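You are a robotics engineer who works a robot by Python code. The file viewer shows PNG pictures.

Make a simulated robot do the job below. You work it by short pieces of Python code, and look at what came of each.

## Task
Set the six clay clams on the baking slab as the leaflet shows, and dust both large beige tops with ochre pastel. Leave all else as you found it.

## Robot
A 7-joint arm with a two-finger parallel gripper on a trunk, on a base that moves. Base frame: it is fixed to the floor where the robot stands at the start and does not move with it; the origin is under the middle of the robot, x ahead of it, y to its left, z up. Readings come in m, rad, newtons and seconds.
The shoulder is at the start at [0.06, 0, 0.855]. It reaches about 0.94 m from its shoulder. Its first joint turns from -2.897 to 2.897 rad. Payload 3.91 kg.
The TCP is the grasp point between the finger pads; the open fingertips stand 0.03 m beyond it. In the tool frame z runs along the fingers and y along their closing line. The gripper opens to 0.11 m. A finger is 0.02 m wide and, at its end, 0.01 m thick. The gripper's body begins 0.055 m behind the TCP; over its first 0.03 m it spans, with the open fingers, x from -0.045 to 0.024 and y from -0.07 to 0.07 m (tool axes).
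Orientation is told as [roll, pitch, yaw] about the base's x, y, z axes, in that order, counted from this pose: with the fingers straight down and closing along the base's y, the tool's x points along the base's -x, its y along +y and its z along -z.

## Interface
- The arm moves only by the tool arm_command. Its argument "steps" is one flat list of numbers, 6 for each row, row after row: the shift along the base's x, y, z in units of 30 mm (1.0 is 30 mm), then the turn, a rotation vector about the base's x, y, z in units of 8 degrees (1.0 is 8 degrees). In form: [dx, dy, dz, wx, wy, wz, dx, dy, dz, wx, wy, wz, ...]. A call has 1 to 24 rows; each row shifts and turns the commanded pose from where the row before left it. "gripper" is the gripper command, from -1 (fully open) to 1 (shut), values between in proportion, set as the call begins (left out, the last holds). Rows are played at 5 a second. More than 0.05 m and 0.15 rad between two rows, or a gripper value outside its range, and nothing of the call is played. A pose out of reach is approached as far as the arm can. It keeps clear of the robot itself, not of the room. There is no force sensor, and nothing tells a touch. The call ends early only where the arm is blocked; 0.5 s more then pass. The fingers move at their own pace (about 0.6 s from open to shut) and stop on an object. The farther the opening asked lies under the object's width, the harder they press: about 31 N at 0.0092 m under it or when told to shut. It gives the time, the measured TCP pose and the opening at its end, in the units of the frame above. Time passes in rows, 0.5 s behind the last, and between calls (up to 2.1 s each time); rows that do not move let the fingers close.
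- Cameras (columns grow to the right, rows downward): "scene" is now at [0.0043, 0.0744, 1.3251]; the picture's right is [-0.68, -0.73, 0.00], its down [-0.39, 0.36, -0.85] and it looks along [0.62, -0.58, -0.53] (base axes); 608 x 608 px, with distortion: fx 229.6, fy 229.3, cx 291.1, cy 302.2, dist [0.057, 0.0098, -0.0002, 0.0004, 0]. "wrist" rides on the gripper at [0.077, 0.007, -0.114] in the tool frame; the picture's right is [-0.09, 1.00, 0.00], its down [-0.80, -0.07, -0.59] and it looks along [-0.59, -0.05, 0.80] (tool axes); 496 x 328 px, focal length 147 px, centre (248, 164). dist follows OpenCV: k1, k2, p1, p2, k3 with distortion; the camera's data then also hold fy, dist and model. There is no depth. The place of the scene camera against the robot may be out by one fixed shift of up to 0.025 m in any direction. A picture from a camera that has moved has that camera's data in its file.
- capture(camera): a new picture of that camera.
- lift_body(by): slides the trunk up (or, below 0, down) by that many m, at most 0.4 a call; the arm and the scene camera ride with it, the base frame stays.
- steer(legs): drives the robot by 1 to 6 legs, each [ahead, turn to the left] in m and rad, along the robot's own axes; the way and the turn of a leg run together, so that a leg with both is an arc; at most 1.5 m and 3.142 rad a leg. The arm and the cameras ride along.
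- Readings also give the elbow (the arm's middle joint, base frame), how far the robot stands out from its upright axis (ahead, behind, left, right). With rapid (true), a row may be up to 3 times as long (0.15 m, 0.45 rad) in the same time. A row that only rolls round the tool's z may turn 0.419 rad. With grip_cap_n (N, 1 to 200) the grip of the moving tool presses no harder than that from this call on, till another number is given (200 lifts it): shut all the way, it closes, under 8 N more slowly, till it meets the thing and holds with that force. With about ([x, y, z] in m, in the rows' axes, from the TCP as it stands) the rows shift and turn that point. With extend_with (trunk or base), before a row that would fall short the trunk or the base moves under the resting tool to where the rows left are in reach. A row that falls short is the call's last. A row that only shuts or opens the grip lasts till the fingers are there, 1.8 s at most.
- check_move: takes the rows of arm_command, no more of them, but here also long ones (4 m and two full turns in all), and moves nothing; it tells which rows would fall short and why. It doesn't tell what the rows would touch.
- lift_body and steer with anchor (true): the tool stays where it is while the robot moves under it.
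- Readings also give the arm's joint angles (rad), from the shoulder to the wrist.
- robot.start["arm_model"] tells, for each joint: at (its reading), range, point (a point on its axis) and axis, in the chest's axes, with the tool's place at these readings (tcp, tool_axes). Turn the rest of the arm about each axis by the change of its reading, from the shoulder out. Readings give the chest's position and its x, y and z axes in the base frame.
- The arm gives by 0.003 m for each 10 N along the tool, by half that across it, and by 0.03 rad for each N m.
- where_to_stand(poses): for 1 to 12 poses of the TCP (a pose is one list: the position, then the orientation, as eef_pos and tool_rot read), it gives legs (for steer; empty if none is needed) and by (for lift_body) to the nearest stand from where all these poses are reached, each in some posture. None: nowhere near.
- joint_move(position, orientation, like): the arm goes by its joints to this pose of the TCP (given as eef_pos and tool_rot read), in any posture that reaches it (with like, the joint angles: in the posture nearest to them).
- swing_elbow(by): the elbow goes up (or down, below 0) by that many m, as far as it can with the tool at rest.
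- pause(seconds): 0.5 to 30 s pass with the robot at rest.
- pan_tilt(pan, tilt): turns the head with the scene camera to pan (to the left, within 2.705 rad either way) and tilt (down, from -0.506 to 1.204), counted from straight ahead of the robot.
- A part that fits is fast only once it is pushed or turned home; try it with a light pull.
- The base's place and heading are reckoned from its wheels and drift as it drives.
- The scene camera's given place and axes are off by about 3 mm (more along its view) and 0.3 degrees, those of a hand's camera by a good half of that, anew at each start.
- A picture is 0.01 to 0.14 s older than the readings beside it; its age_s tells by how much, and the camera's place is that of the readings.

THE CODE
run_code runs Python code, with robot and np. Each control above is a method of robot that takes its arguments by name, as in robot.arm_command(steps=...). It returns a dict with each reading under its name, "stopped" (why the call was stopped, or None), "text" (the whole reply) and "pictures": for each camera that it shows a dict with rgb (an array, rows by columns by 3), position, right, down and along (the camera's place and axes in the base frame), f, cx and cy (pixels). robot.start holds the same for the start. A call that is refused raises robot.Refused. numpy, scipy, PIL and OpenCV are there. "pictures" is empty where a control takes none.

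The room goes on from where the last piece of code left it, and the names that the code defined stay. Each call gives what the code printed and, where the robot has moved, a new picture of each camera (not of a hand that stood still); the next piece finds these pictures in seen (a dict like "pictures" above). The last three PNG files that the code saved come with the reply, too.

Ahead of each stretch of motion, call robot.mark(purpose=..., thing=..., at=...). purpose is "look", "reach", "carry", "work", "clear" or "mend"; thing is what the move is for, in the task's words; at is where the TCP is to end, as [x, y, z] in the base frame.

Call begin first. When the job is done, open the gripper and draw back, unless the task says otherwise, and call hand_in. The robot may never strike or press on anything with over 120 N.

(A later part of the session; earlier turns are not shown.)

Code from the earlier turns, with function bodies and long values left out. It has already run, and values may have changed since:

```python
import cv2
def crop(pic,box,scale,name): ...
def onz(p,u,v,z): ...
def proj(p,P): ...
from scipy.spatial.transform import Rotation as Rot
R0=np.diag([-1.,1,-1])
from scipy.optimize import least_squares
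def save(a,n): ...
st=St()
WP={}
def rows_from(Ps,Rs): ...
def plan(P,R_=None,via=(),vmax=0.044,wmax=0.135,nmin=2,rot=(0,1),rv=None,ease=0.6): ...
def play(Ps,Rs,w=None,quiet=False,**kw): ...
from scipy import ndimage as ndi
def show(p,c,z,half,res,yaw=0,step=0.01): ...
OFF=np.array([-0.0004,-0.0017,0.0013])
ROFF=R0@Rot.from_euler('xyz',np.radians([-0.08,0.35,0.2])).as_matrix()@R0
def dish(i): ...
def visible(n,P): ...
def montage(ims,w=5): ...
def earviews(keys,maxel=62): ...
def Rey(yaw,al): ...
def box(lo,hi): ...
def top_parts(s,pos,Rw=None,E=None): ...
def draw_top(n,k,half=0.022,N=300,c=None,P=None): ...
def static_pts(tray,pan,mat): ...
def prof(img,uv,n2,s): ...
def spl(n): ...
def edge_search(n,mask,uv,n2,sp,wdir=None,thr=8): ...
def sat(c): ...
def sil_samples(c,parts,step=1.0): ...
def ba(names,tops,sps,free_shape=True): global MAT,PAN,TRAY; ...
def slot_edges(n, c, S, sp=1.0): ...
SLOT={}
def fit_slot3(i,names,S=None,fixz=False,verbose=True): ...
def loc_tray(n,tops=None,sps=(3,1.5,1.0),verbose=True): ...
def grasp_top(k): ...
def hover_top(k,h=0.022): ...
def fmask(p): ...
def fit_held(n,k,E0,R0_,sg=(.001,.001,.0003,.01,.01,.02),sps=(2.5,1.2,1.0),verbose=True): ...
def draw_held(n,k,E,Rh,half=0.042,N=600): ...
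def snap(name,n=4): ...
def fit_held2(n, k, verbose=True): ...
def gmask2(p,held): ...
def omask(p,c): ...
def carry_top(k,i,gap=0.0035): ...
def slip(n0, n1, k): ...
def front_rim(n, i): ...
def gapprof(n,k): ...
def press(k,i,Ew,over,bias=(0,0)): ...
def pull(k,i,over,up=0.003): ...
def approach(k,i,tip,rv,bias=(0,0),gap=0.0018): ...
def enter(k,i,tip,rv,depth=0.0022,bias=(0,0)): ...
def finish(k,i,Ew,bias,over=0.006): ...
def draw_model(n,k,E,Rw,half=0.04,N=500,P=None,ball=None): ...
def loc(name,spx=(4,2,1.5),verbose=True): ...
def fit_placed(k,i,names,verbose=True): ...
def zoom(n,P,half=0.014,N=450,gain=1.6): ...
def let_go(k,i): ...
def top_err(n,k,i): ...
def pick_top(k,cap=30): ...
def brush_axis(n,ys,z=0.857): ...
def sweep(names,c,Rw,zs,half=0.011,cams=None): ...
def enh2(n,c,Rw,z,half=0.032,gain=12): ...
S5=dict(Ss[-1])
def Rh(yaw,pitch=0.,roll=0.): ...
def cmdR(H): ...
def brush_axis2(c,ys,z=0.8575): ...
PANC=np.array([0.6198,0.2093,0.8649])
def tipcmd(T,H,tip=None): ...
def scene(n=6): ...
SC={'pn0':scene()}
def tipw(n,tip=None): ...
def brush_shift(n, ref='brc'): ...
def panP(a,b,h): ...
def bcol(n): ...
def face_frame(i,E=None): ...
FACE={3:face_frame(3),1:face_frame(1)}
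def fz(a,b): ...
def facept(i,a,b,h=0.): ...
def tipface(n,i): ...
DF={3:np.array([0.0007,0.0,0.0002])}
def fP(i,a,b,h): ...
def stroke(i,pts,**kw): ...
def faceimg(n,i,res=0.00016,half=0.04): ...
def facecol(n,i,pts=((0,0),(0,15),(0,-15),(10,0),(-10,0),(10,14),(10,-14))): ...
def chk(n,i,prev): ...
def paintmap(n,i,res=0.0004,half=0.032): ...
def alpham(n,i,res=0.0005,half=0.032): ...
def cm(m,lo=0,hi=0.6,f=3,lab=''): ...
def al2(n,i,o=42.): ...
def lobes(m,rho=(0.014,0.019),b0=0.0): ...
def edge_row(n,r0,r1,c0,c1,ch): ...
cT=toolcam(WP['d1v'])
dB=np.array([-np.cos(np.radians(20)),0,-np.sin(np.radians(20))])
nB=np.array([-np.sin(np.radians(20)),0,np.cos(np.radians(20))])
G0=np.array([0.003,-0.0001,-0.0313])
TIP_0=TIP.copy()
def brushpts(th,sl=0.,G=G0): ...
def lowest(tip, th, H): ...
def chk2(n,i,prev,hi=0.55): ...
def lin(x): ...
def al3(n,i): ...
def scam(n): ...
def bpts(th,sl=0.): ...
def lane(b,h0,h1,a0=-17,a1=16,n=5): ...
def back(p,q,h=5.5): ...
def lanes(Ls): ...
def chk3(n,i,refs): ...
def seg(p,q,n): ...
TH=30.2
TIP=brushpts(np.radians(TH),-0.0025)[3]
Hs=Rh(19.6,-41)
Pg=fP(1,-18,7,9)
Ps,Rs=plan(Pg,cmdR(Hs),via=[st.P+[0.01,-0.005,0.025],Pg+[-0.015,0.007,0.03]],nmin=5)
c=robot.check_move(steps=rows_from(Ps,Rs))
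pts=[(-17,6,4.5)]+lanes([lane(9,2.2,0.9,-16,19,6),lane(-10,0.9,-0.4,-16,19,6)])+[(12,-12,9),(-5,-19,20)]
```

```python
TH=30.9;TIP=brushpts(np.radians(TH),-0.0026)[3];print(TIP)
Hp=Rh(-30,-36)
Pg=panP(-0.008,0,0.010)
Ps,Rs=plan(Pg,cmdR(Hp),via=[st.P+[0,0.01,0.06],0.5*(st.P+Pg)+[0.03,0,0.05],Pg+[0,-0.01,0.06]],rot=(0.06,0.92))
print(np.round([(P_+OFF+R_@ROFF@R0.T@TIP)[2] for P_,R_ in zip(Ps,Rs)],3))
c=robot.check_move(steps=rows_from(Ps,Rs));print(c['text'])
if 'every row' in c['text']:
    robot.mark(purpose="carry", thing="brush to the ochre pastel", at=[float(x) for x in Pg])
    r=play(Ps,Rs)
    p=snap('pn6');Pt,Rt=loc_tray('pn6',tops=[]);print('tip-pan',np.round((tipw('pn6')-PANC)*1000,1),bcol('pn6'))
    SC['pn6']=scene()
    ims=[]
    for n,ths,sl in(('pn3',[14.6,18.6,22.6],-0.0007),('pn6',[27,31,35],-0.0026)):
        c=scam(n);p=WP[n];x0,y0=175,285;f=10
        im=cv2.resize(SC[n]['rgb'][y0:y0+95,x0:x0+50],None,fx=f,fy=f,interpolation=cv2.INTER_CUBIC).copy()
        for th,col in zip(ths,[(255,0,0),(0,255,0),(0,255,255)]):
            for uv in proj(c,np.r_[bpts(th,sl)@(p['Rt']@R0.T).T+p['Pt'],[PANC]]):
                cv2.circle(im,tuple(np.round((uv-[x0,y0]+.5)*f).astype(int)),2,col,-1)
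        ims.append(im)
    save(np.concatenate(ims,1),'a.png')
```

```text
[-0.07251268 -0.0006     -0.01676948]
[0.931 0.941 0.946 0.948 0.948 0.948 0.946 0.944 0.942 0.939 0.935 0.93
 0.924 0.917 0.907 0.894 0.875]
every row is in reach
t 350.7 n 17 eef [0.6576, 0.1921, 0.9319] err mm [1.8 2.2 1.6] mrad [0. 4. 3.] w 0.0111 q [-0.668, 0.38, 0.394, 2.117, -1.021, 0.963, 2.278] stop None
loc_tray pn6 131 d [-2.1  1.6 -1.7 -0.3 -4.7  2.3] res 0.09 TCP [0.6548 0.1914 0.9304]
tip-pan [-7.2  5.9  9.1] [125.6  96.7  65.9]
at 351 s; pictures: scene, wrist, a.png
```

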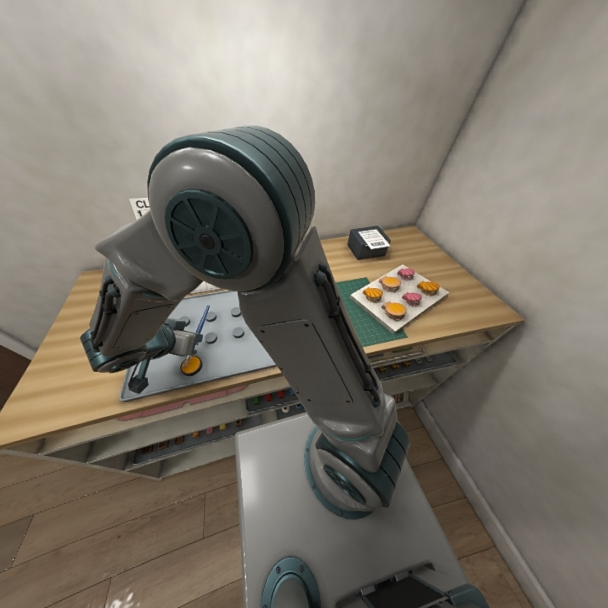

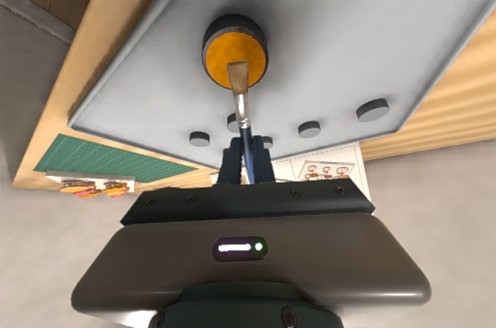

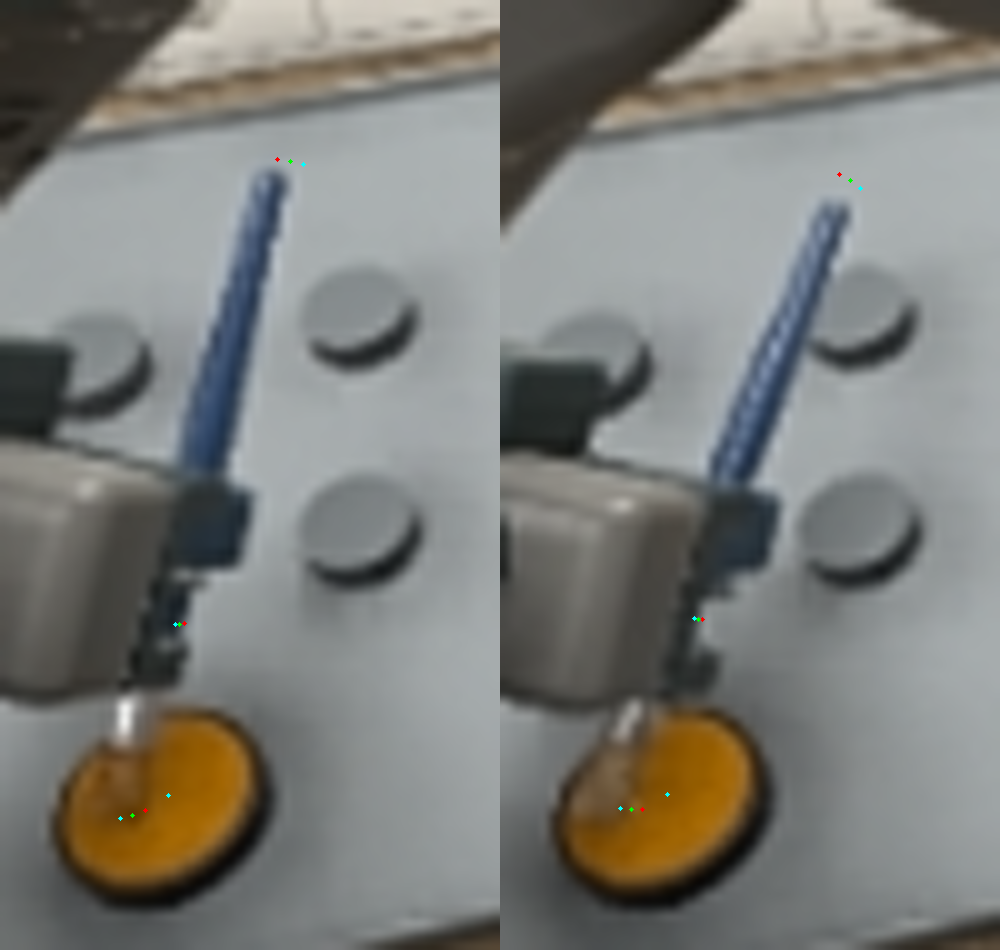

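```python
def brush_model(x,S_,lat=0.):
    # x: angle deg, shift x, shift z of the grip point; S_: list of (along from tip, up) offsets
    P=np.array([TIP_0-s*dB+u*nB for s,u in S_]);return (P-G0)@Rot.from_rotvec([0,np.radians(x[0]),0]).as_matrix().T+G0+[x[1]/1e3,lat,x[2]/1e3]
def rows_of(x): return proj(cT,brush_model(x,[(-0.0003,0.001),(0.0182,0.003),(0.0493,0.0055)]))[:,1]
def ends_scene(n,x):
    p=WP[n];return proj(scam(n),brush_model(x,[(0.1725,0),(0.11,0)])@(p['Rt']@R0.T).T+p['Pt'])
def handle_line(n,x):
    # centre line and end of the blue handle in the scene picture
    a=SC[n]['rgb'].astype(float);F=a[...,2]-a[...,0];e=ends_scene(n,x);d=(e[0]-e[1])/np.linalg.norm(e[0]-e[1]);nn=np.array([-d[1],d[0]]);L=np.linalg.norm(e[0]-e[1])
    s=np.arange(0,L+6,0.1);t=np.arange(-6,6,0.1);P=e[1]+s[:,None,None]*d+t[None,:,None]*nn;I=ndi.map_coordinates(F,[P[...,1],P[...,0]],order=3)
    W=np.clip(I-22,0,None);k=s<L-5;c=(W*t).sum(1)/(W.sum(1)+1e-6);pf=np.polyfit(s[k],c[k],1)
    pr=W.sum(1);ref=np.median(pr[(s>L-8)&(s<L-5)]);j=np.where(pr>0.4*ref)[0].max()
    return np.array([e[1]+s[j]*d+np.polyval(pf,s[j])*nn,e[1]+np.polyval(pf,0)*nn]),nn
ref,nn0=handle_line('pn0',[0,0,0]);o0=ref-ends_scene('pn0',[0,0,0]);print('offset pn0',o0)
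r0_=np.array([61.1,84.0,116.7])-rows_of([0,0,0]);print(r0_)
for n,x0,rows_ in(('pn2',[2,0,0],[60.33,83.18,116.79]),('pn3',[18,0,0],[55.6,84.27,120.68]),('pn5',[20,0,0],[55.59,84.7,121.1]),('pn6',[32,0,0],[59.84,91.88,126.6])):
    if n not in SC: continue
    ob,nn=handle_line(n,x0)
    f=lambda x:np.r_[(rows_of(x)+r0_-rows_)/0.35,(ends_scene(n,x)[0]+o0[0]-ob[0])/0.3,(ends_scene(n,x)[1]+o0[1]-ob[1])@nn/0.25,x[1:]/3]
    o=least_squares(f,x0);print(n,np.round(o.x,2),np.round(o.fun,1),'tip',np.round(brush_model(o.x,[(0,0)])[0],4))
print(TIP)
```

```text
offset pn0 [[-2.60974055  1.66666168]
 [-0.27715086 -0.05559435]]
[-0.00778291  1.40894613  0.15629979]
pn2 [ 2.01  0.04 -0.75] [-0.7  1.1 -0.3 -0.7 -0.1  0.6  0.  -0.2] tip [-0.0726 -0.0006 -0.0566]
pn3 [ 1.93e+01 -1.00e-02  2.00e+00] [-1.2  0.3  1.2 -2.7 -1.1  4.5 -0.   0.7] tip [-0.0765 -0.0006 -0.0303]
pn6 [35.27 -0.66  3.14] [ 0.2 -0.6  1.  -2.6  0.2  3.7 -0.2  1. ] tip [-0.0744 -0.0006 -0.0072]
[-0.07251268 -0.0006     -0.01676948]
at 351 s; pictures: none, as the robot has not moved
```

```python
def width_at(n,row,c0=224,c1=254):
    a=WP[n]['rgb'].astype(float);cc=np.arange(c0,c1,0.02);out=[]
    for rr in (row-1,row,row+1):
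        I=np.stack([ndi.map_coordinates(a[...,k],[np.full(len(cc),rr),cc],order=3) for k in range(3)],1);g=np.linalg.norm(np.gradient(I,axis=0),axis=1);mid=240
        e=[]
        for m in (cc<mid-4,cc>mid+4):
            gg=g*m;j=gg.argmax();k=(gg>0.5*gg.max())&(np.abs(cc-cc[j])<1.5);e.append((cc*gg)[k].sum()/gg[k].sum())
        out.append(e[1]-e[0])
    return round(float(np.mean(out)),2)
for n,tip_,root in(('brc',61.3,84.6),('pn0',61.5,84.6),('d3v',60.3,83.2),('d1v',58.9,83.1),('d1a',57.6,83.1),('d1b',56.5,84.2),('d1c',56.5,85),('pn3',55.6,84.3),('d3w',55.6,84.7),('d3e',56.4,86.2),('d3f',57.5,87.7),('d3g',58,89.3),('d3h',59.7,91.4),('d1d',59.8,91.9),('pn6',59.8,91.9)):
    print(n,[width_at(n,tip_+f*(root-tip_)) for f in(0.25,0.5,0.75)])
for x in([0,0,0],[19,0,0],[19.3,0,2],[31,2.5,0],[33.4,0,0],[35.3,-.7,3.1]):
    P=brush_model(x,[(0.0091,0)])[0];print(x,np.round(147*0.0135/((P-cT['position'])@cT['along']),2),np.round(rows_of(x)+r0_,1),np.round(brush_model(x,[(0,0)])[0],4))
```

```text
brc [13.29, 12.28, 12.04]
pn0 [14.44, 27.63, 15.27]
d3v [15.46, 14.59, 13.72]
d1v [15.73, 15.02, 13.9]
d1a [16.32, 15.54, 13.92]
d1b [17.71, 16.67, 15.0]
d1c [17.82, 16.77, 15.06]
pn3 [17.66, 17.06, 14.67]
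d3w [18.41, 17.24, 15.44]
d3e [18.63, 17.73, 15.02]
d3f [19.21, 17.96, 15.9]
d3g [19.87, 18.32, 16.23]
d3h [20.33, 19.26, 16.87]
d1d [21.18, 20.04, 17.39]
pn6 [20.69, 20.57, 22.92]
[0, 0, 0] 14.05 [ 61.1  84.  116.7] [-0.0717 -0.0006 -0.0585]
[19, 0, 0] 16.48 [ 55.2  84.  120.3] [-0.0765 -0.0006 -0.0327]
[19.3, 0, 2] 16.75 [ 55.2  84.4 121.1] [-0.0765 -0.0006 -0.0303]
[31, 2.5, 0] 17.9 [ 62.6  92.5 127.1] [-0.0725 -0.0006 -0.0161]
[33.4, 0, 0] 18.47 [ 59.7  90.5 125.5] [-0.0743 -0.0006 -0.0129]
[35.3, -0.7, 3.1] 19.26 [ 59.9  91.6 126.9] [-0.0744 -0.0006 -0.0072]
at 351 s; pictures: none, as the robot has not moved
```

```python
TIP=np.array([-0.0742,-0.0006,-0.0090]);print(np.round((tipw('pn6')-PANC)*1000,1))
robot.mark(purpose="work", thing="load the brush with ochre pastel", at=[float(x) for x in panP(0.009,0,0.0015)])
Ps=[panP(-0.012,0,0.009),panP(-0.011,0,0.0042),panP(-0.007,0,0.003),panP(-0.002,0,0.0024),panP(0.004,0,0.0019),panP(0.009,0,0.0015)]
r=play(Ps,[st.R]*len(Ps))
p=snap('pn7');Pt,Rt=loc_tray('pn7',tops=[]);print('tip-pan',np.round((tipw('pn7')-PANC)*1000,1),bcol('pn7'),round((bcol('pn7')[1]+42)/(bcol('pn7')[0]+42),3))
save(np.concatenate([WP[n]['rgb'][5:145,195:290].repeat(6,0).repeat(6,1) for n in('pn6','pn7')],1),'a.png')
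for n in('pn6','pn7'): print('root',edge_row(n,86,98,239,247,[0,0,1.]),'ferrule end',edge_row(n,123,133,241,249,[1.,0,0]))
```

```text
[-12.4   8.9  14.3]
t 352.4 n 6 eef [0.6768, 0.179, 0.9174] err mm [1.1 0.5 0.9] mrad [-2.  3.  2.] w 0.0111 q [-0.642, 0.407, 0.361, 2.124, -1.07, 0.916, 2.283] stop None
loc_tray pn7 117 d [-1.5  0.5 -2.3 -0.1 -4.7  1.7] res 0.08 TCP [0.6745 0.1785 0.9165]
tip-pan [ 7.3 -4.1  0.3] [147.2  69.8   2.2] 0.591
root 93.8 ferrule end 127.67
root 94.09 ferrule end 128.0
at 352 s; pictures: scene, wrist, a.png
```

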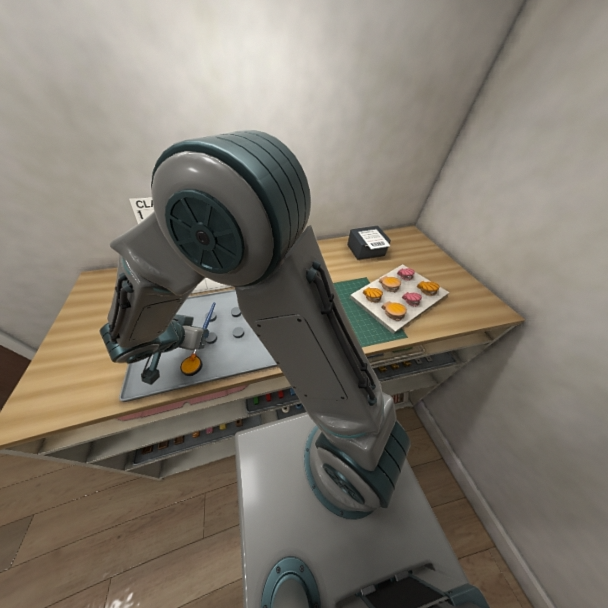

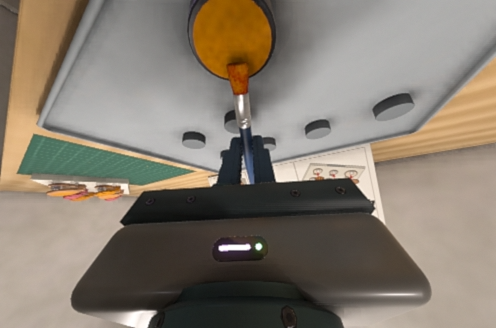

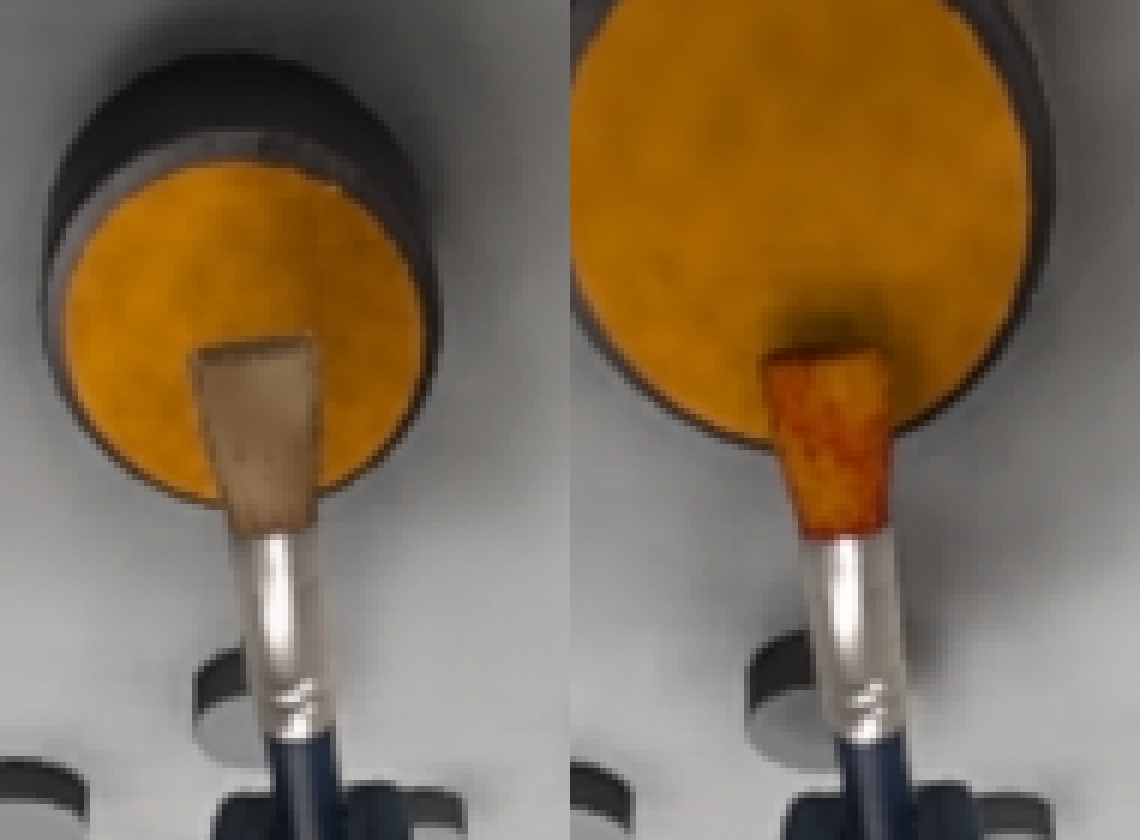

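```python
TIP=np.array([-0.0735,-0.0006,-0.0055]);Hs=Rh(19.6,-41)
Pg=fP(1,-21,-2,12)
Ps,Rs=plan(Pg,cmdR(Hs),via=[st.P+[0,0,0.08],0.5*(st.P+Pg)+[0.04,0,0.06],Pg+[0,0.01,0.07]],rot=(0.06,0.92))
print(np.round([(P_+OFF+R_@ROFF@R0.T@TIP) for P_,R_ in zip(Ps,Rs)][-6:],3))
c=robot.check_move(steps=rows_from(Ps,Rs));print(c['text'])
if 'every row' in c['text']:
    robot.mark(purpose="carry", thing="loaded brush to the back-middle large beige top", at=[float(x) for x in Pg])
    r=play(Ps,Rs)
    p=snap('d1x');Pt,Rt=loc('d1x');print('tip on face',tipface('d1x',1),r['elbow'])
    SC['d1x']=scene();crop(SC['d1x'],(345,235,455,335),9,'a.png')
    print('root',edge_row('d1x',86,98,239,247,[0,0,1.]),'ferrule end',edge_row('d1x',123,133,241,249,[1.,0,0]))
```

```text
[[ 0.704 -0.278  0.952]
 [ 0.709 -0.323  0.95 ]
 [ 0.714 -0.368  0.947]
 [ 0.718 -0.412  0.94 ]
 [ 0.72  -0.444  0.928]
 [ 0.721 -0.458  0.908]]
every row is in reach
t 357.1 n 17 eef [0.7697, -0.439, 0.9604] err mm [ 0.1 -0.4  0.9] mrad [-3. -0. -7.] w 0.0111 q [-1.478, -0.887, -1.934, 1.791, -0.298, 0.588, -0.927] stop None
loc d1x n 22 res 0.08 TCP [ 0.7685 -0.441   0.9597] -cmd-OFF [-0.7 -0.7 -1.1] rpy [  0.12 -41.11  19.23]
tip on face [-21.2  -2.2  11.1] [0.3254, -0.4005, 1.2349]
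root 93.97 ferrule end 127.79
at 357 s; pictures: scene, wrist, a.png
```

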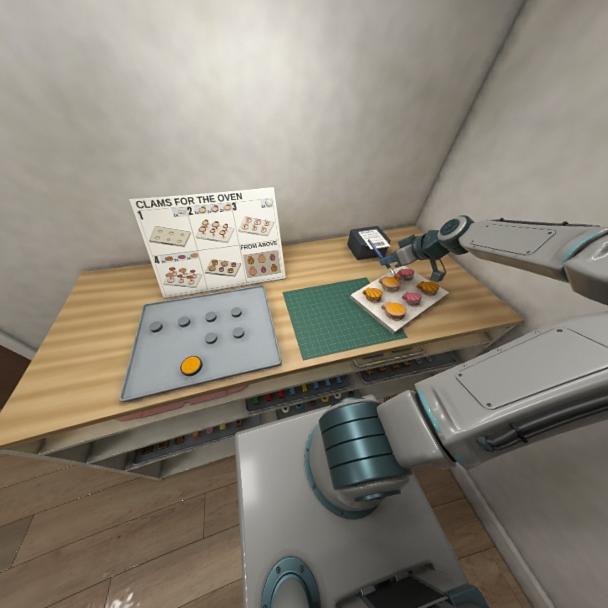

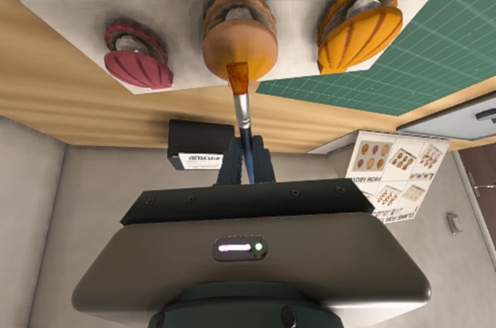

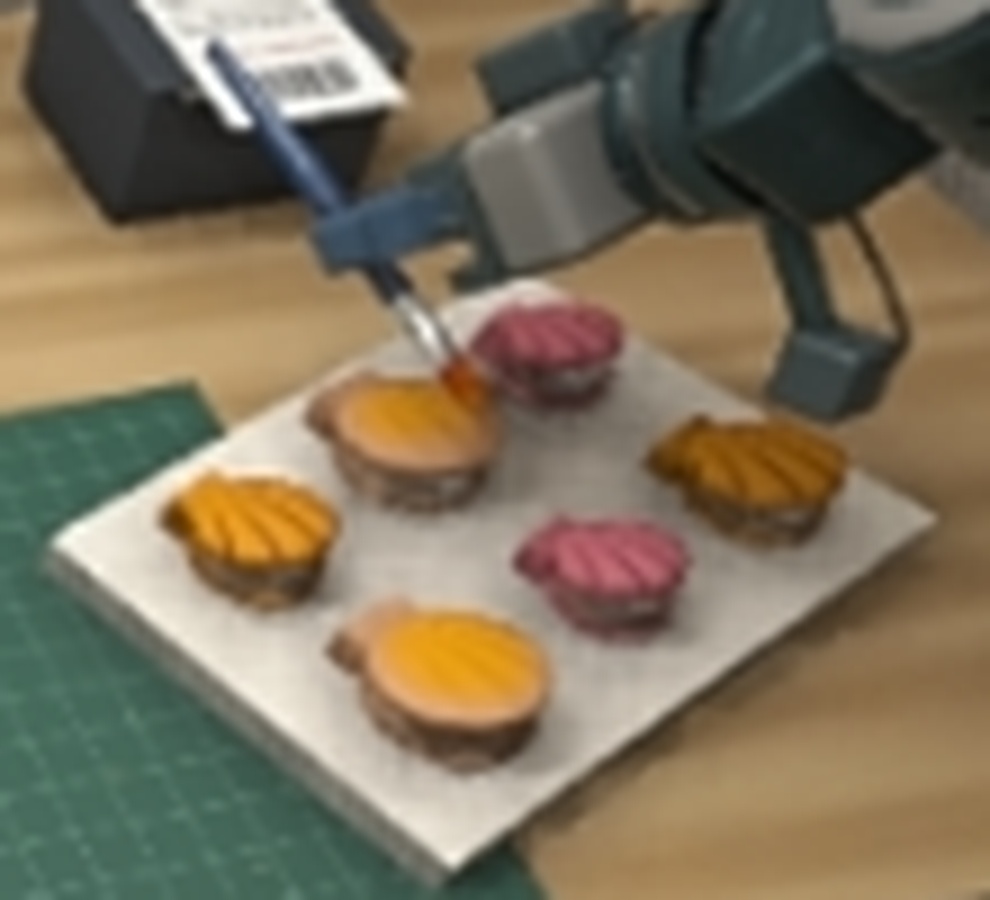

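```python
c=scam('d1x')
for uv in((357.6,259.3),(387.5,255.5),(351,252)): print('box foot',np.round(onz(c,*uv,0.8476),3))
T=facept(1,0.018,-0.011,0.001);d_=Rh(19.6,-20)@[1,0,0];print('butt',np.round(T+0.173*d_,3))
```

```text
box foot [ 0.924 -0.427  0.848]
box foot [ 0.913 -0.553  0.848]
box foot [ 0.976 -0.422  0.848]
butt [ 0.91  -0.4    0.948]
at 357 s; pictures: none, as the robot has not moved
```

```python
def lanes2(Ls,h=7.5):
    pts=list(Ls[0])
    for L_ in Ls[1:]: pts+=back(pts[-1],L_[0],h)+L_
    return pts
pts=[(-21,-2,6.5)]+lanes2([lane(-2,3.7,2.9,-21,2,4),lane(-11,3.1,2.0,-18,17,5),lane(-10,2.0,0.9,-18,17,5)])
print(len(pts))
robot.mark(purpose="work", thing="dust the back-middle large beige top with ochre pastel", at=[float(x) for x in fP(1,*pts[-1])])
r=stroke(1,pts[:21]);r=stroke(1,pts[21:]+[(8,-13,10),(-14,-19,22)])
def chk3b(n,i,refs):
    chk3(n,i,refs);print('root',edge_row(n,90,103,239,247,[0,0,1.]),'ferrule end',edge_row(n,125,136,241,249,[1.,0,0]))
chk3b('d1e',1,[('d3h',3),('d1d',1)])
```

```text
24
t 361.7 n 21 eef [0.7871, -0.4404, 0.9467] err mm [ 1.   0.6 -0.7] mrad [-3.  5. -5.] w 0.0111 q [-1.534, -0.92, -1.963, 1.754, -0.335, 0.576, -0.899] stop None
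t 363.2 n 5 eef [0.7842, -0.4516, 0.9673] err mm [ 0.4 -0.1  0.4] mrad [-1.  0. -3.] w 0.0111 q [-1.522, -0.901, -1.948, 1.714, -0.295, 0.63, -0.927] stop None
loc d1e n 18 res 0.12 TCP [ 0.7834 -0.4534  0.9666] -cmd-OFF [-0.  -0.2 -1.6] rpy [  0.16 -41.1   19.21]
tip on face [-13.2 -19.   20.6]
bristles [137.9  77.3   6.3] 0.663
tip 64.33 root 90.83 ferrule end 129.27 w 0.0111
[[0.632, 0.631, 0.645, 0.62, 0.62], [0.588, 0.556, 0.569, 0.581, 0.584]]
root 97.38 ferrule end 129.52
at 363 s; pictures: scene, wrist, a.png, b.png
```

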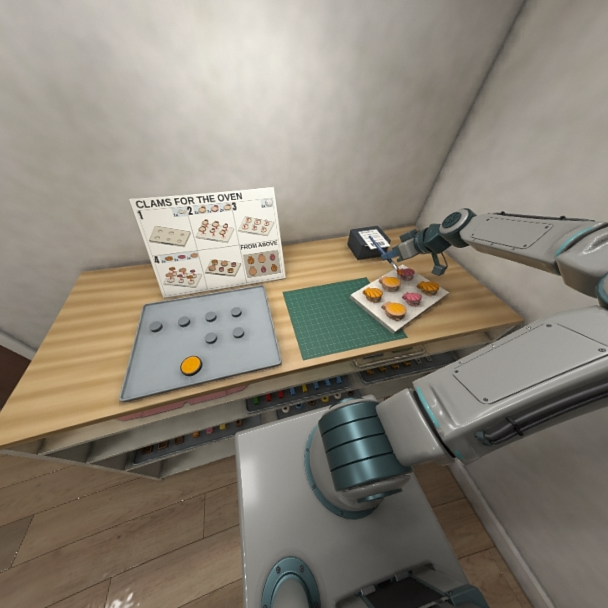

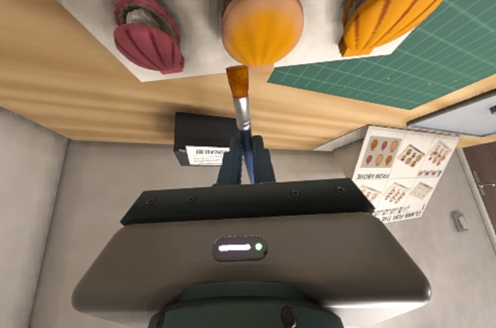

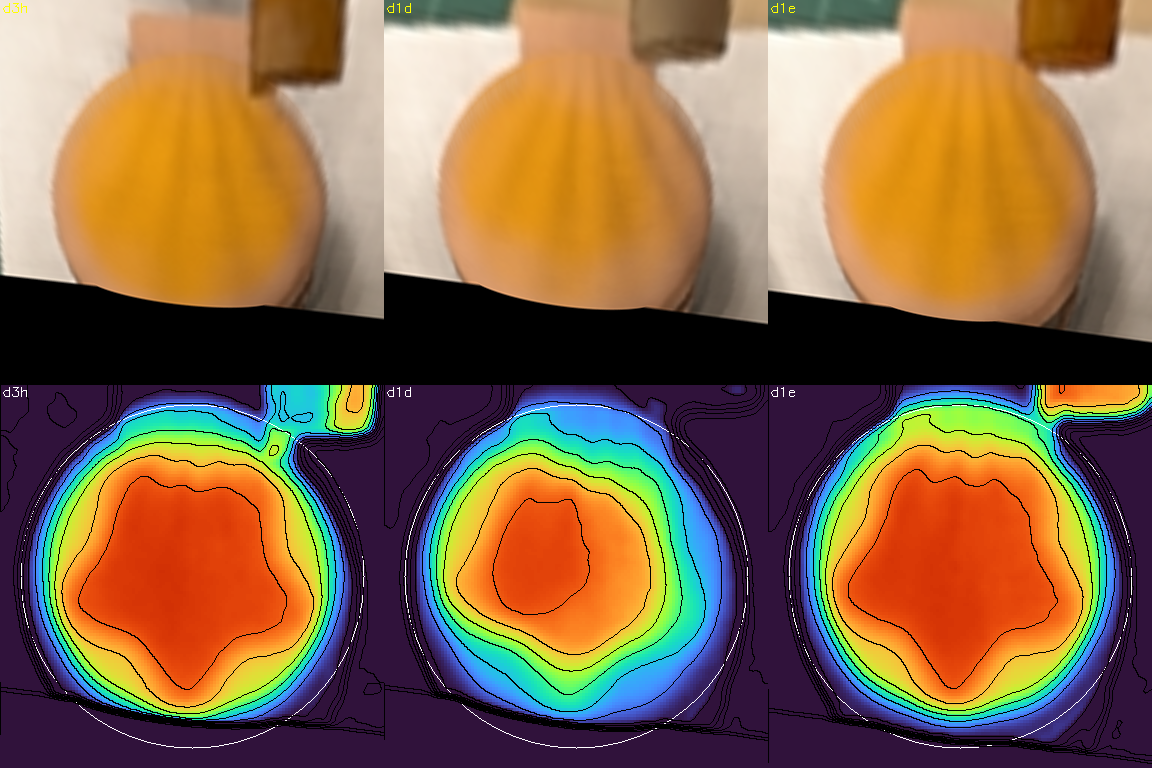

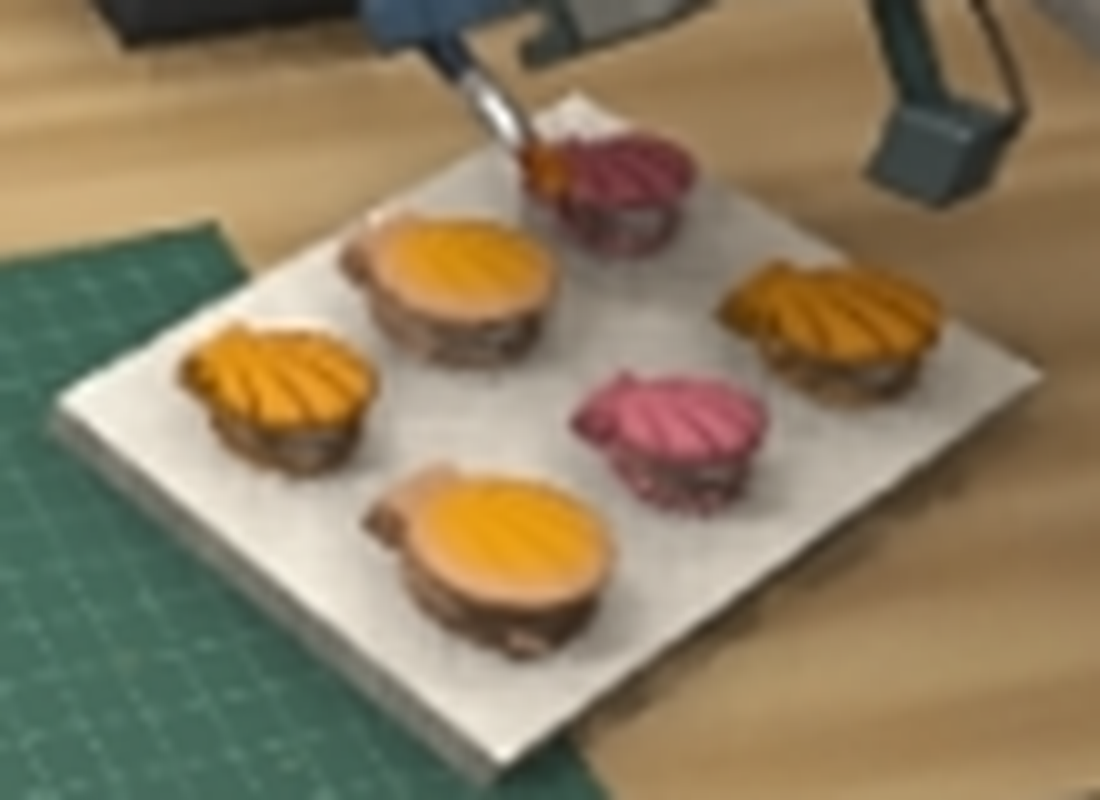

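```python
print([width_at('d1e',64.3+f*(97.4-64.3)) for f in(0.25,0.5,0.75)],[width_at('d1x',61.5+f*(94-61.5)) for f in(0.25,0.5,0.75)])
def width_model(x):
    P=brush_model(x,[(0.0091,0)])[0];return 147*0.0135/((P-cT['position'])@cT['along'])*14.59/14.2
for n,x0,rows_,wd in(('d1x',[38,0,3],[61.5,93.97,127.79],20.2),('d1e',[42,0,3],[64.33,97.38,129.52],width_at('d1e',80.8))):
    f=lambda x:np.r_[(rows_of(x)+r0_-rows_)/0.4,(width_model(x)-wd)/0.3,x[1]/2,(x[2]-2.5)/1.5]
    o=least_squares(f,x0);print(n,np.round(o.x,2),np.round(o.fun,1),'tip',np.round(brush_model(o.x,[(0,0)])[0],4));XB=o.x
ims=[]
for n,x in(('d1e',XB),):
    c=scam(n);p=WP[n];x0,y0=360,228;f=14
    im=cv2.resize(SC[n]['rgb'][y0:y0+60,x0:x0+60],None,fx=f,fy=f,interpolation=cv2.INTER_CUBIC).copy()
    for dth,col in zip((-4,0,4),[(255,0,0),(0,255,0),(0,255,255)]):
        for uv in proj(c,brush_model(x+[dth,0,0],[(0,0),(0.0493,0),(0.1725,0)])@(p['Rt']@R0.T).T+p['Pt']):
            cv2.circle(im,tuple(np.round((uv-[x0,y0]+.5)*f).astype(int)),3,col,-1)
    for uv in proj(c,[facept(1,0,0),facept(1,0,0.028),facept(1,-0.028,0)]): cv2.circle(im,tuple(np.round((uv-[x0,y0]+.5)*f).astype(int)),3,(0,0,255),-1)
save(im,'a.png')
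for n in('d1d','d1e'): fit_placed('tB1',1,[n])
save(np.concatenate([draw_model(n,'tB1',SLOT[1][:3]+[0,0,0.0012],Rey(SLOT[1][3],0),half=0.045,N=400) for n in('d1w','d1d','d1e')],1),'b.png')
```

```text
[21.87, 20.37, 17.36] [21.42, 19.93, 16.76]
d1x [38.54 -1.16  2.94] [ 0.8 -1.1  0.2  0.3 -0.6  0.3] tip [-0.0735 -0.0006 -0.0031]
d1e [40.72 -0.69  3.5 ] [ 1.7 -2.4  0.5  0.8 -0.3  0.7] tip [-0.0721 -0.0006  0.0003]
tB1 root mm [-0.35 -0.02  2.61] rot deg [0.4 0.  0. ] n 32 res 0.07
tB1 root mm [-0.17 -0.08  3.09] rot deg [ 0.9 -1.4  0.1] n 35 res 0.07
at 363 s; pictures: a.png, b.png
```

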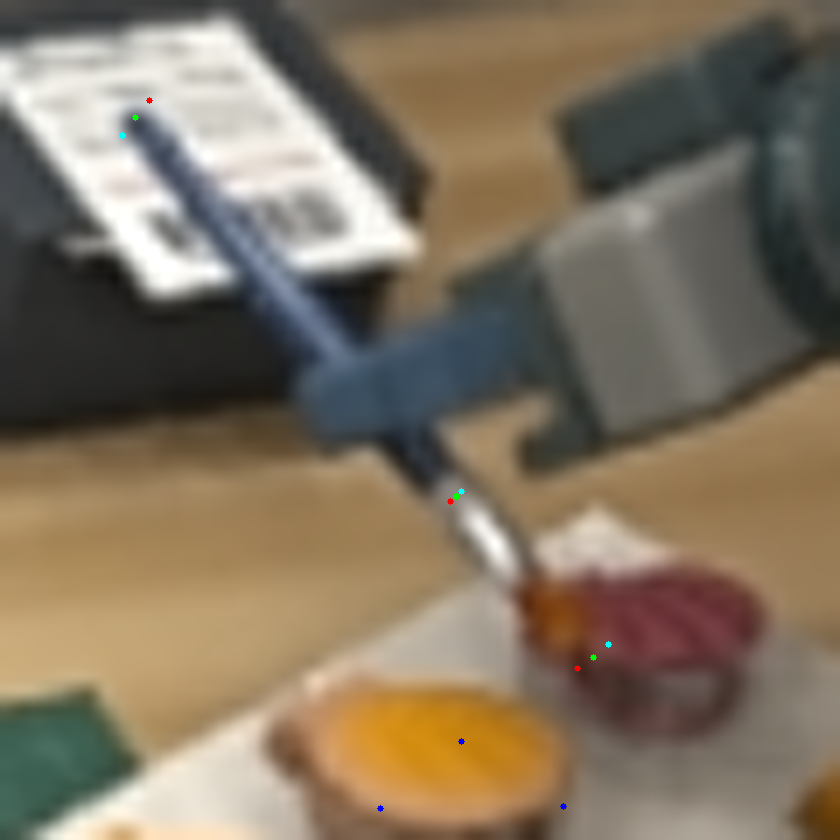

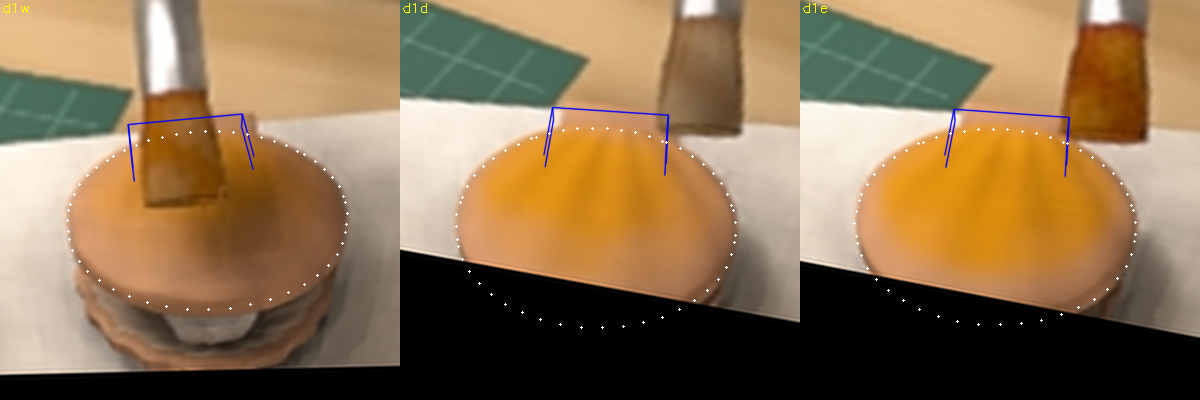

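```python
TIP=brush_model(XB,[(0,0)])[0];BUTT=brush_model(XB,[(0.1725,0)])[0]
Hr=Rh(-91.8,-20.5);Pr=np.array([0.8443,0.2275,0.8575])-Hr@TIP;print(Pr);Pr[2]=0.8875
Pg=Pr+[0,0,0.02]-OFF
Ps,Rs=plan(Pg,cmdR(Hr),via=[st.P+[0,0.01,0.05],0.5*(st.P+Pg)+[-0.02,0,0.06],Pg+[-0.005,-0.02,0.06]],rot=(0.05,0.9))
for P_,R_ in zip(Ps,Rs):
    H_=R_@ROFF@R0.T;print(np.round(P_,3),'tip',np.round(P_+OFF+H_@TIP,3),'butt',np.round(P_+OFF+H_@BUTT,3))
c=robot.check_move(steps=rows_from(Ps+[Pr-OFF],Rs+[Rs[-1]]));print(c['text'])
```

```text
[0.84277631 0.15991377 0.88243717]
[ 0.784 -0.436  0.981] tip [ 0.733 -0.457  0.935] butt [ 0.885 -0.403  0.995]
[ 0.785 -0.409  0.989] tip [ 0.732 -0.425  0.943] butt [ 0.889 -0.382  1.002]
[ 0.787 -0.373  0.993] tip [ 0.732 -0.382  0.949] butt [ 0.893 -0.359  1.004]
[ 0.79  -0.337  0.995] tip [ 0.732 -0.338  0.951] butt [ 0.897 -0.337  1.003]
[ 0.792 -0.301  0.995] tip [ 0.734 -0.294  0.953] butt [ 0.899 -0.315  1.001]
[ 0.795 -0.265  0.994] tip [ 0.738 -0.251  0.954] butt [ 0.899 -0.293  0.998]
[ 0.798 -0.229  0.992] tip [ 0.742 -0.207  0.954] butt [ 0.898 -0.27   0.993]
[ 0.801 -0.193  0.99 ] tip [ 0.748 -0.164  0.953] butt [ 0.895 -0.246  0.988]
[ 0.804 -0.158  0.987] tip [ 0.755 -0.121  0.952] butt [ 0.891 -0.222  0.982]
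[ 0.807 -0.122  0.984] tip [ 0.763 -0.079  0.951] butt [ 0.886 -0.197  0.976]
[ 0.811 -0.086  0.98 ] tip [ 0.772 -0.037  0.948] butt [ 0.879 -0.171  0.969]
[ 0.815 -0.051  0.976] tip [0.781 0.003 0.945] butt [ 0.871 -0.143  0.962]
[ 0.819 -0.015  0.97 ] tip [0.792 0.043 0.942] butt [ 0.863 -0.114  0.954]
[0.823 0.02  0.964] tip [0.803 0.082 0.937] butt [ 0.854 -0.083  0.945]
[0.827 0.055 0.957] tip [0.815 0.119 0.931] butt [ 0.845 -0.051  0.935]
[0.832 0.089 0.948] tip [0.828 0.155 0.923] butt [ 0.836 -0.017  0.925]
[0.837 0.123 0.936] tip [0.838 0.189 0.912] butt [0.832 0.017 0.912]
[0.841 0.148 0.922] tip [0.842 0.214 0.899] butt [0.836 0.042 0.898]
[0.843 0.162 0.906] tip [0.844 0.227 0.883] butt [0.839 0.055 0.882]
would fall short: row 16, 17, 18, 19 (row 16: joint 1 at its end (1 is at the shoulder); short by 0.009 m and 0.035 rad; another posture of the arm reaches the last pose; with extend_with the robot looks for a place from which the rows are in reach)
at 363 s; pictures: scene, wrist
```

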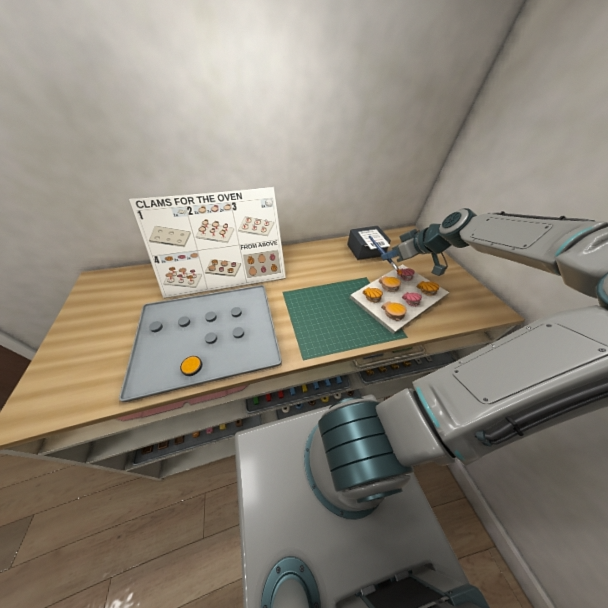

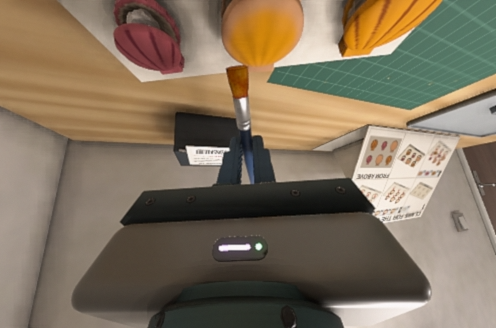

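```python
OK=[]
for bow in (0.05,0.10,0.15,0.2,0.26):
  for rot in ((0.05,0.9),(0.2,0.92)):
    Ps,Rs=plan(Pg,cmdR(Hr),via=[st.P+[-0.3*bow,0.02,0.05],0.5*(st.P+Pg)+[-bow*1.6,0,0.06],Pg+[-0.3*bow,-0.02,0.06]],rot=rot)
    if len(Ps)>23: print(bow,rot,len(Ps));continue
    c=robot.check_move(steps=rows_from(Ps+[Pr-OFF],Rs+[Rs[-1]]));print(bow,rot,len(Ps),round(min(p_[0] for p_ in Ps),3),c['text'][:150])
    if 'every row' in c['text']: OK.append((bow,rot,Ps,Rs))
```

```text
0.05 (0.05, 0.9) 19 0.768 would fall short: row 16, 17, 18, 19 (row 16: joint 1 at its end (1 is at the shoulder); short by 0.006 m and 0.017 rad; another posture of the arm re
0.05 (0.2, 0.92) 22 0.768 would fall short: row 19, 20, 21, 22 (row 19: joint 1 at its end (1 is at the shoulder); short by 0.016 m and 0.07 rad; another posture of the arm rea
0.1 (0.05, 0.9) 19 0.734 would fall short: row 16, 17, 18, 19 (row 16: joint 1 at its end (1 is at the shoulder); short by 0.003 m and 0.017 rad; another posture of the arm re
0.1 (0.2, 0.92) 22 0.734 every row is in reach
0.15 (0.05, 0.9) 19 0.698 every row is in reach
0.15 (0.2, 0.92) 22 0.698 every row is in reach
0.2 (0.05, 0.9) 19 0.661 every row is in reach
0.2 (0.2, 0.92) 22 0.662 would fall short: row 10 (row 10: joint 4 at its end (1 is at the shoulder); short by 0.032 m and 0.122 rad; another posture of the arm reaches the la
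0.26 (0.05, 0.9) 19 0.617 would fall short: row 7, 8, 9, 10, 11 (row 7: joint 4 at its end (1 is at the shoulder); short by 0.016 m and 0.052 rad; another posture of the arm re
0.26 (0.2, 0.92) 22 0.617 would fall short: row 8, 9, 10, 11, 12, 13, 14 (row 8: joint 4 at its end (1 is at the shoulder); short by 0.009 m and 0.035 rad; another posture of t
at 363 s; pictures: scene, wrist
```

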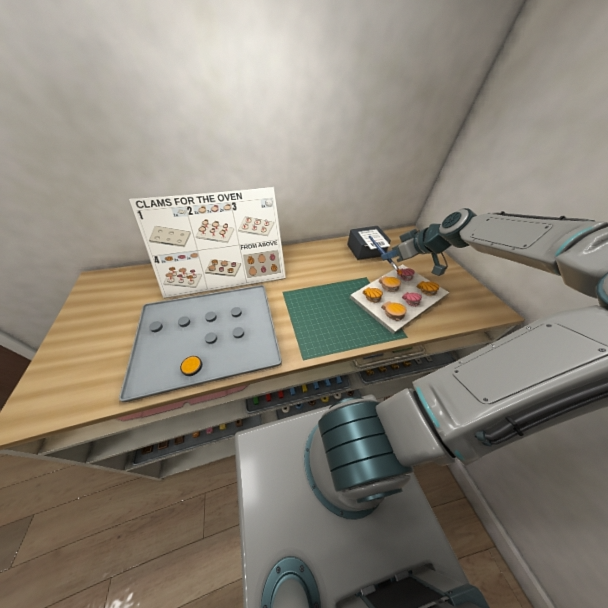

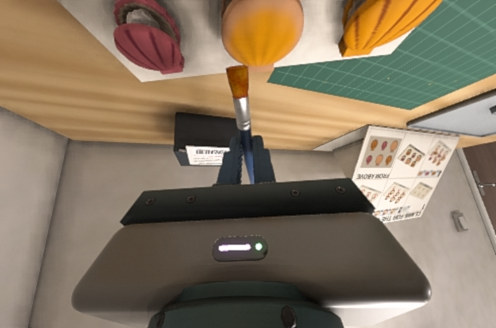

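```python
bow=0.15
Ps,Rs=plan(Pg,cmdR(Hr),via=[st.P+[-0.3*bow,0.02,0.05],0.5*(st.P+Pg)+[-bow*1.6,0,0.06],Pg+[-0.2*bow,-0.02,0.06]],rot=(0.12,0.92))
low=[min((P_+OFF+R_@ROFF@R0.T@X)[2] for X in (TIP,BUTT,[-0.008,0,-0.0335])) for P_,R_ in zip(Ps,Rs)];print(np.round(low,3))
c=robot.check_move(steps=rows_from(Ps+[Pr-OFF],Rs+[Rs[-1]]));print(c['text'])
if 'every row' in c['text']:
    robot.mark(purpose="carry", thing="brush back to its place on the tray", at=[float(x) for x in Pr-OFF])
    r=play(Ps,Rs)
    p=snap('bk0');Pt,Rt=loc_tray('bk0',tops=[]);Hh=Rt@R0.T
    print('tip',np.round(Pt+Hh@TIP,4),'butt',np.round(Pt+Hh@BUTT,4),'rpy',Rot.from_matrix(Hh).as_euler('xyz',degrees=True))
    print('root',edge_row('bk0',90,103,239,247,[0,0,1.]),'ferrule end',edge_row('bk0',125,136,241,249,[1.,0,0]))
    SC['bk0']=scene()
    save(np.concatenate([cv2.resize(S_['rgb'][275:320,175:255],None,fx=12,fy=12,interpolation=cv2.INTER_CUBIC) for S_ in(S5,SC['bk0'])],0),'a.png')
    save(p['rgb'].repeat(2,0).repeat(2,1),'b.png')
```

```text
[0.933 0.94  0.946 0.949 0.951 0.952 0.953 0.952 0.951 0.95  0.948 0.945
 0.94  0.934 0.928 0.92  0.911 0.9   0.888 0.873]
every row is in reach
t 367.9 n 20 eef [0.8457, 0.1612, 0.9068] err mm [ 2.5 -0.4  0.6] mrad [0. 4. 1.] w 0.0111 q [-0.506, 0.799, 0.126, 1.306, -0.401, 1.286, 2.347] stop None
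loc_tray bk0 30 d [ 1.7  2.4 -0.3  0.2 -1.1  0.9] res 0.08 TCP [0.8459 0.1623 0.9071]
tip [0.8474 0.2298 0.882 ] butt [0.842  0.0574 0.8819] rpy [-1.56423879e-02 -2.06933220e+01 -9.17910509e+01]
root 97.97 ferrule end 128.62
at 368 s; pictures: scene, wrist, a.png, b.png
```

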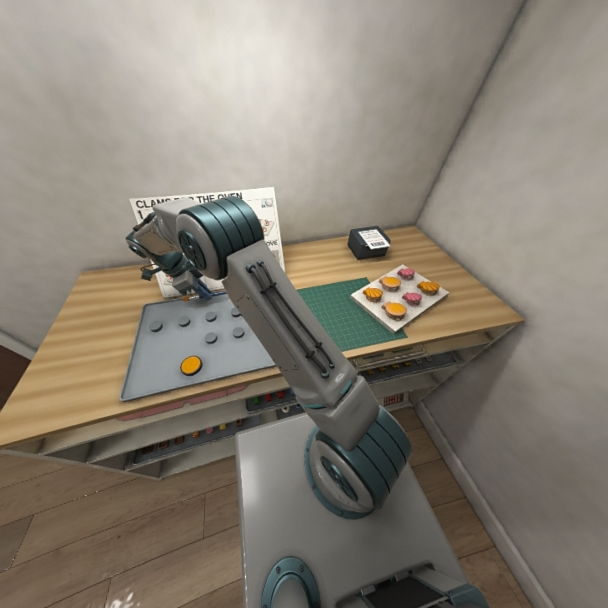

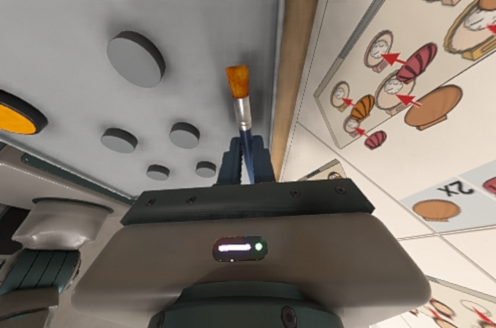

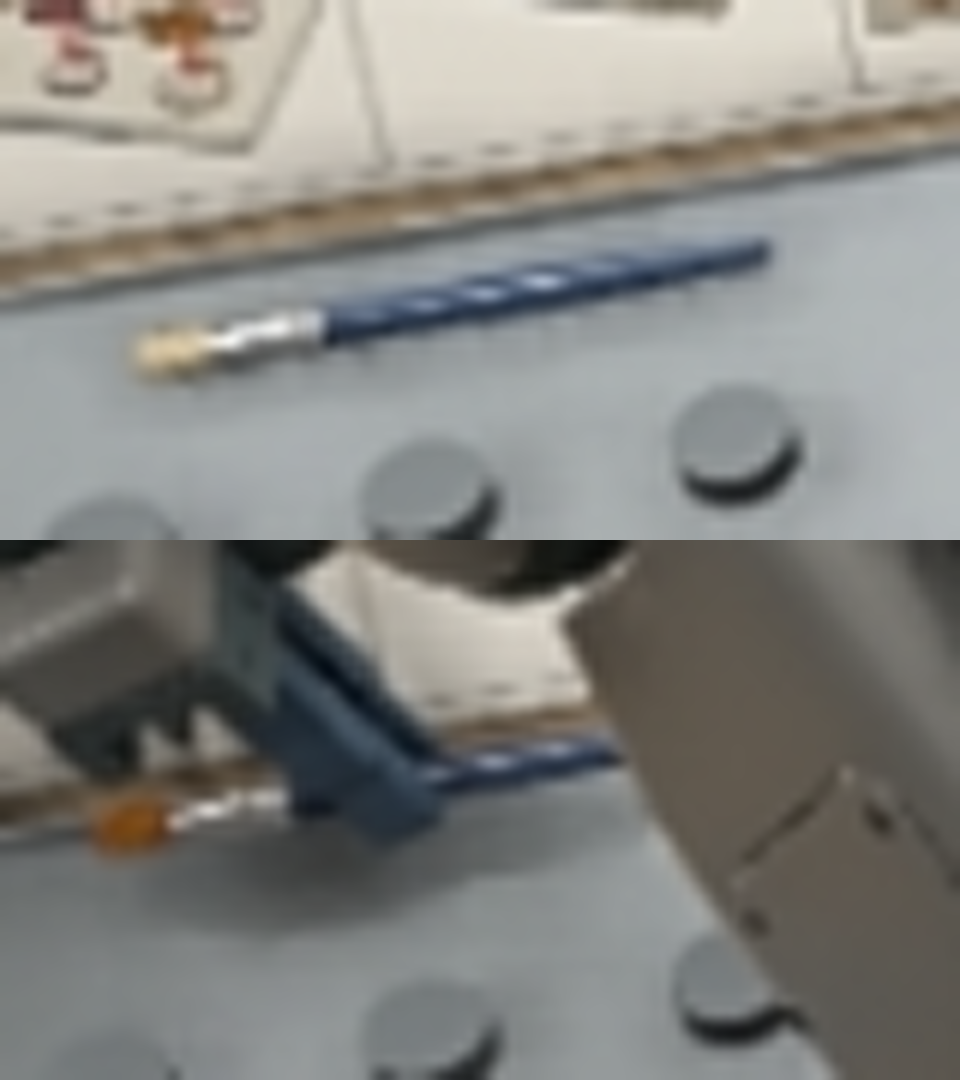

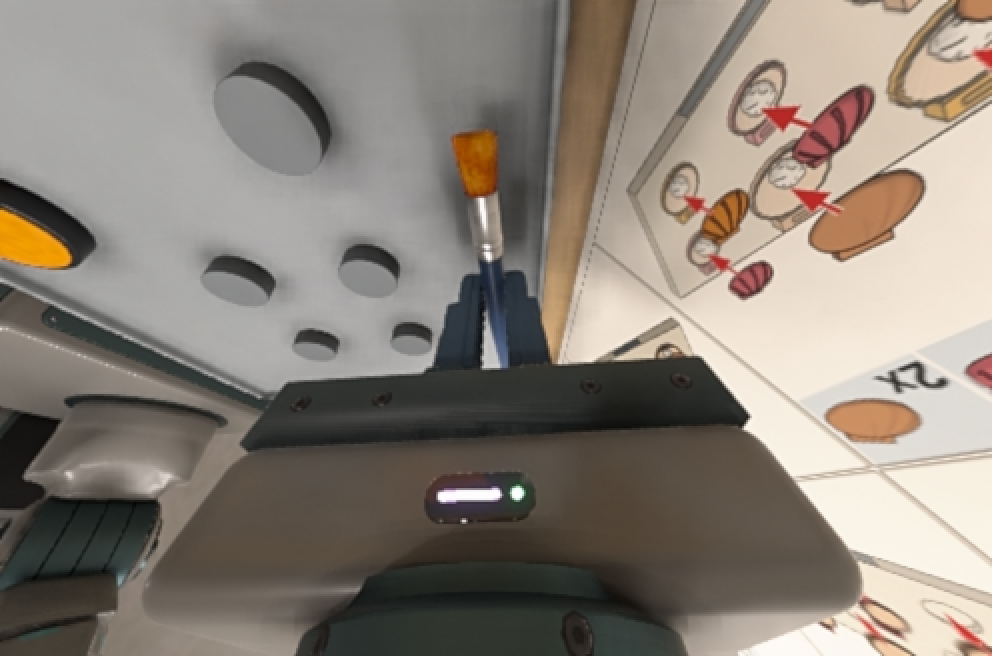

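```python
Pd=Pr+[-0.003,-0.002,0]-OFF
r=play([Pd+[0.0008,0.0005,0.012],Pd+[0,0,0.005],Pd+[0,0,0.0012],Pd],[st.R]*4)
robot.mark(purpose="clear", thing="brush", at=[float(x) for x in Pd+[0,0,0.04]])
r=play([Pd,Pd,Pd+[0,0,0.001]],[st.R]*3,w=0.021)
p=snap('bk1');Pt,Rt=loc_tray('bk1',tops=[])
save(np.concatenate([show(WP[n]['cam2'],[0.843,0.17],0.8575,0.07,0.00025,0) for n in('brv','bk1')],1),'a.png')
```

```text
t 369.0 n 4 eef [0.8404, 0.1584, 0.8861] err mm [ 0.2 -1.2 -0.1] mrad [0. 6. 1.] w 0.0111 q [-0.492, 0.815, 0.148, 1.342, -0.426, 1.243, 2.377] stop None
t 370.1 n 3 eef [0.841, 0.1586, 0.8878] err mm [ 0.8 -1.   0.6] mrad [0. 6. 1.] w 0.0206 q [-0.49, 0.815, 0.148, 1.34, -0.426, 1.244, 2.375] stop None
loc_tray bk1 20 d [ 1.2  1.4 -1.4  0.4 -1.7  0.2] res 0.01 TCP [0.8423 0.1596 0.8873]
at 370 s; pictures: scene, wrist, a.png
```

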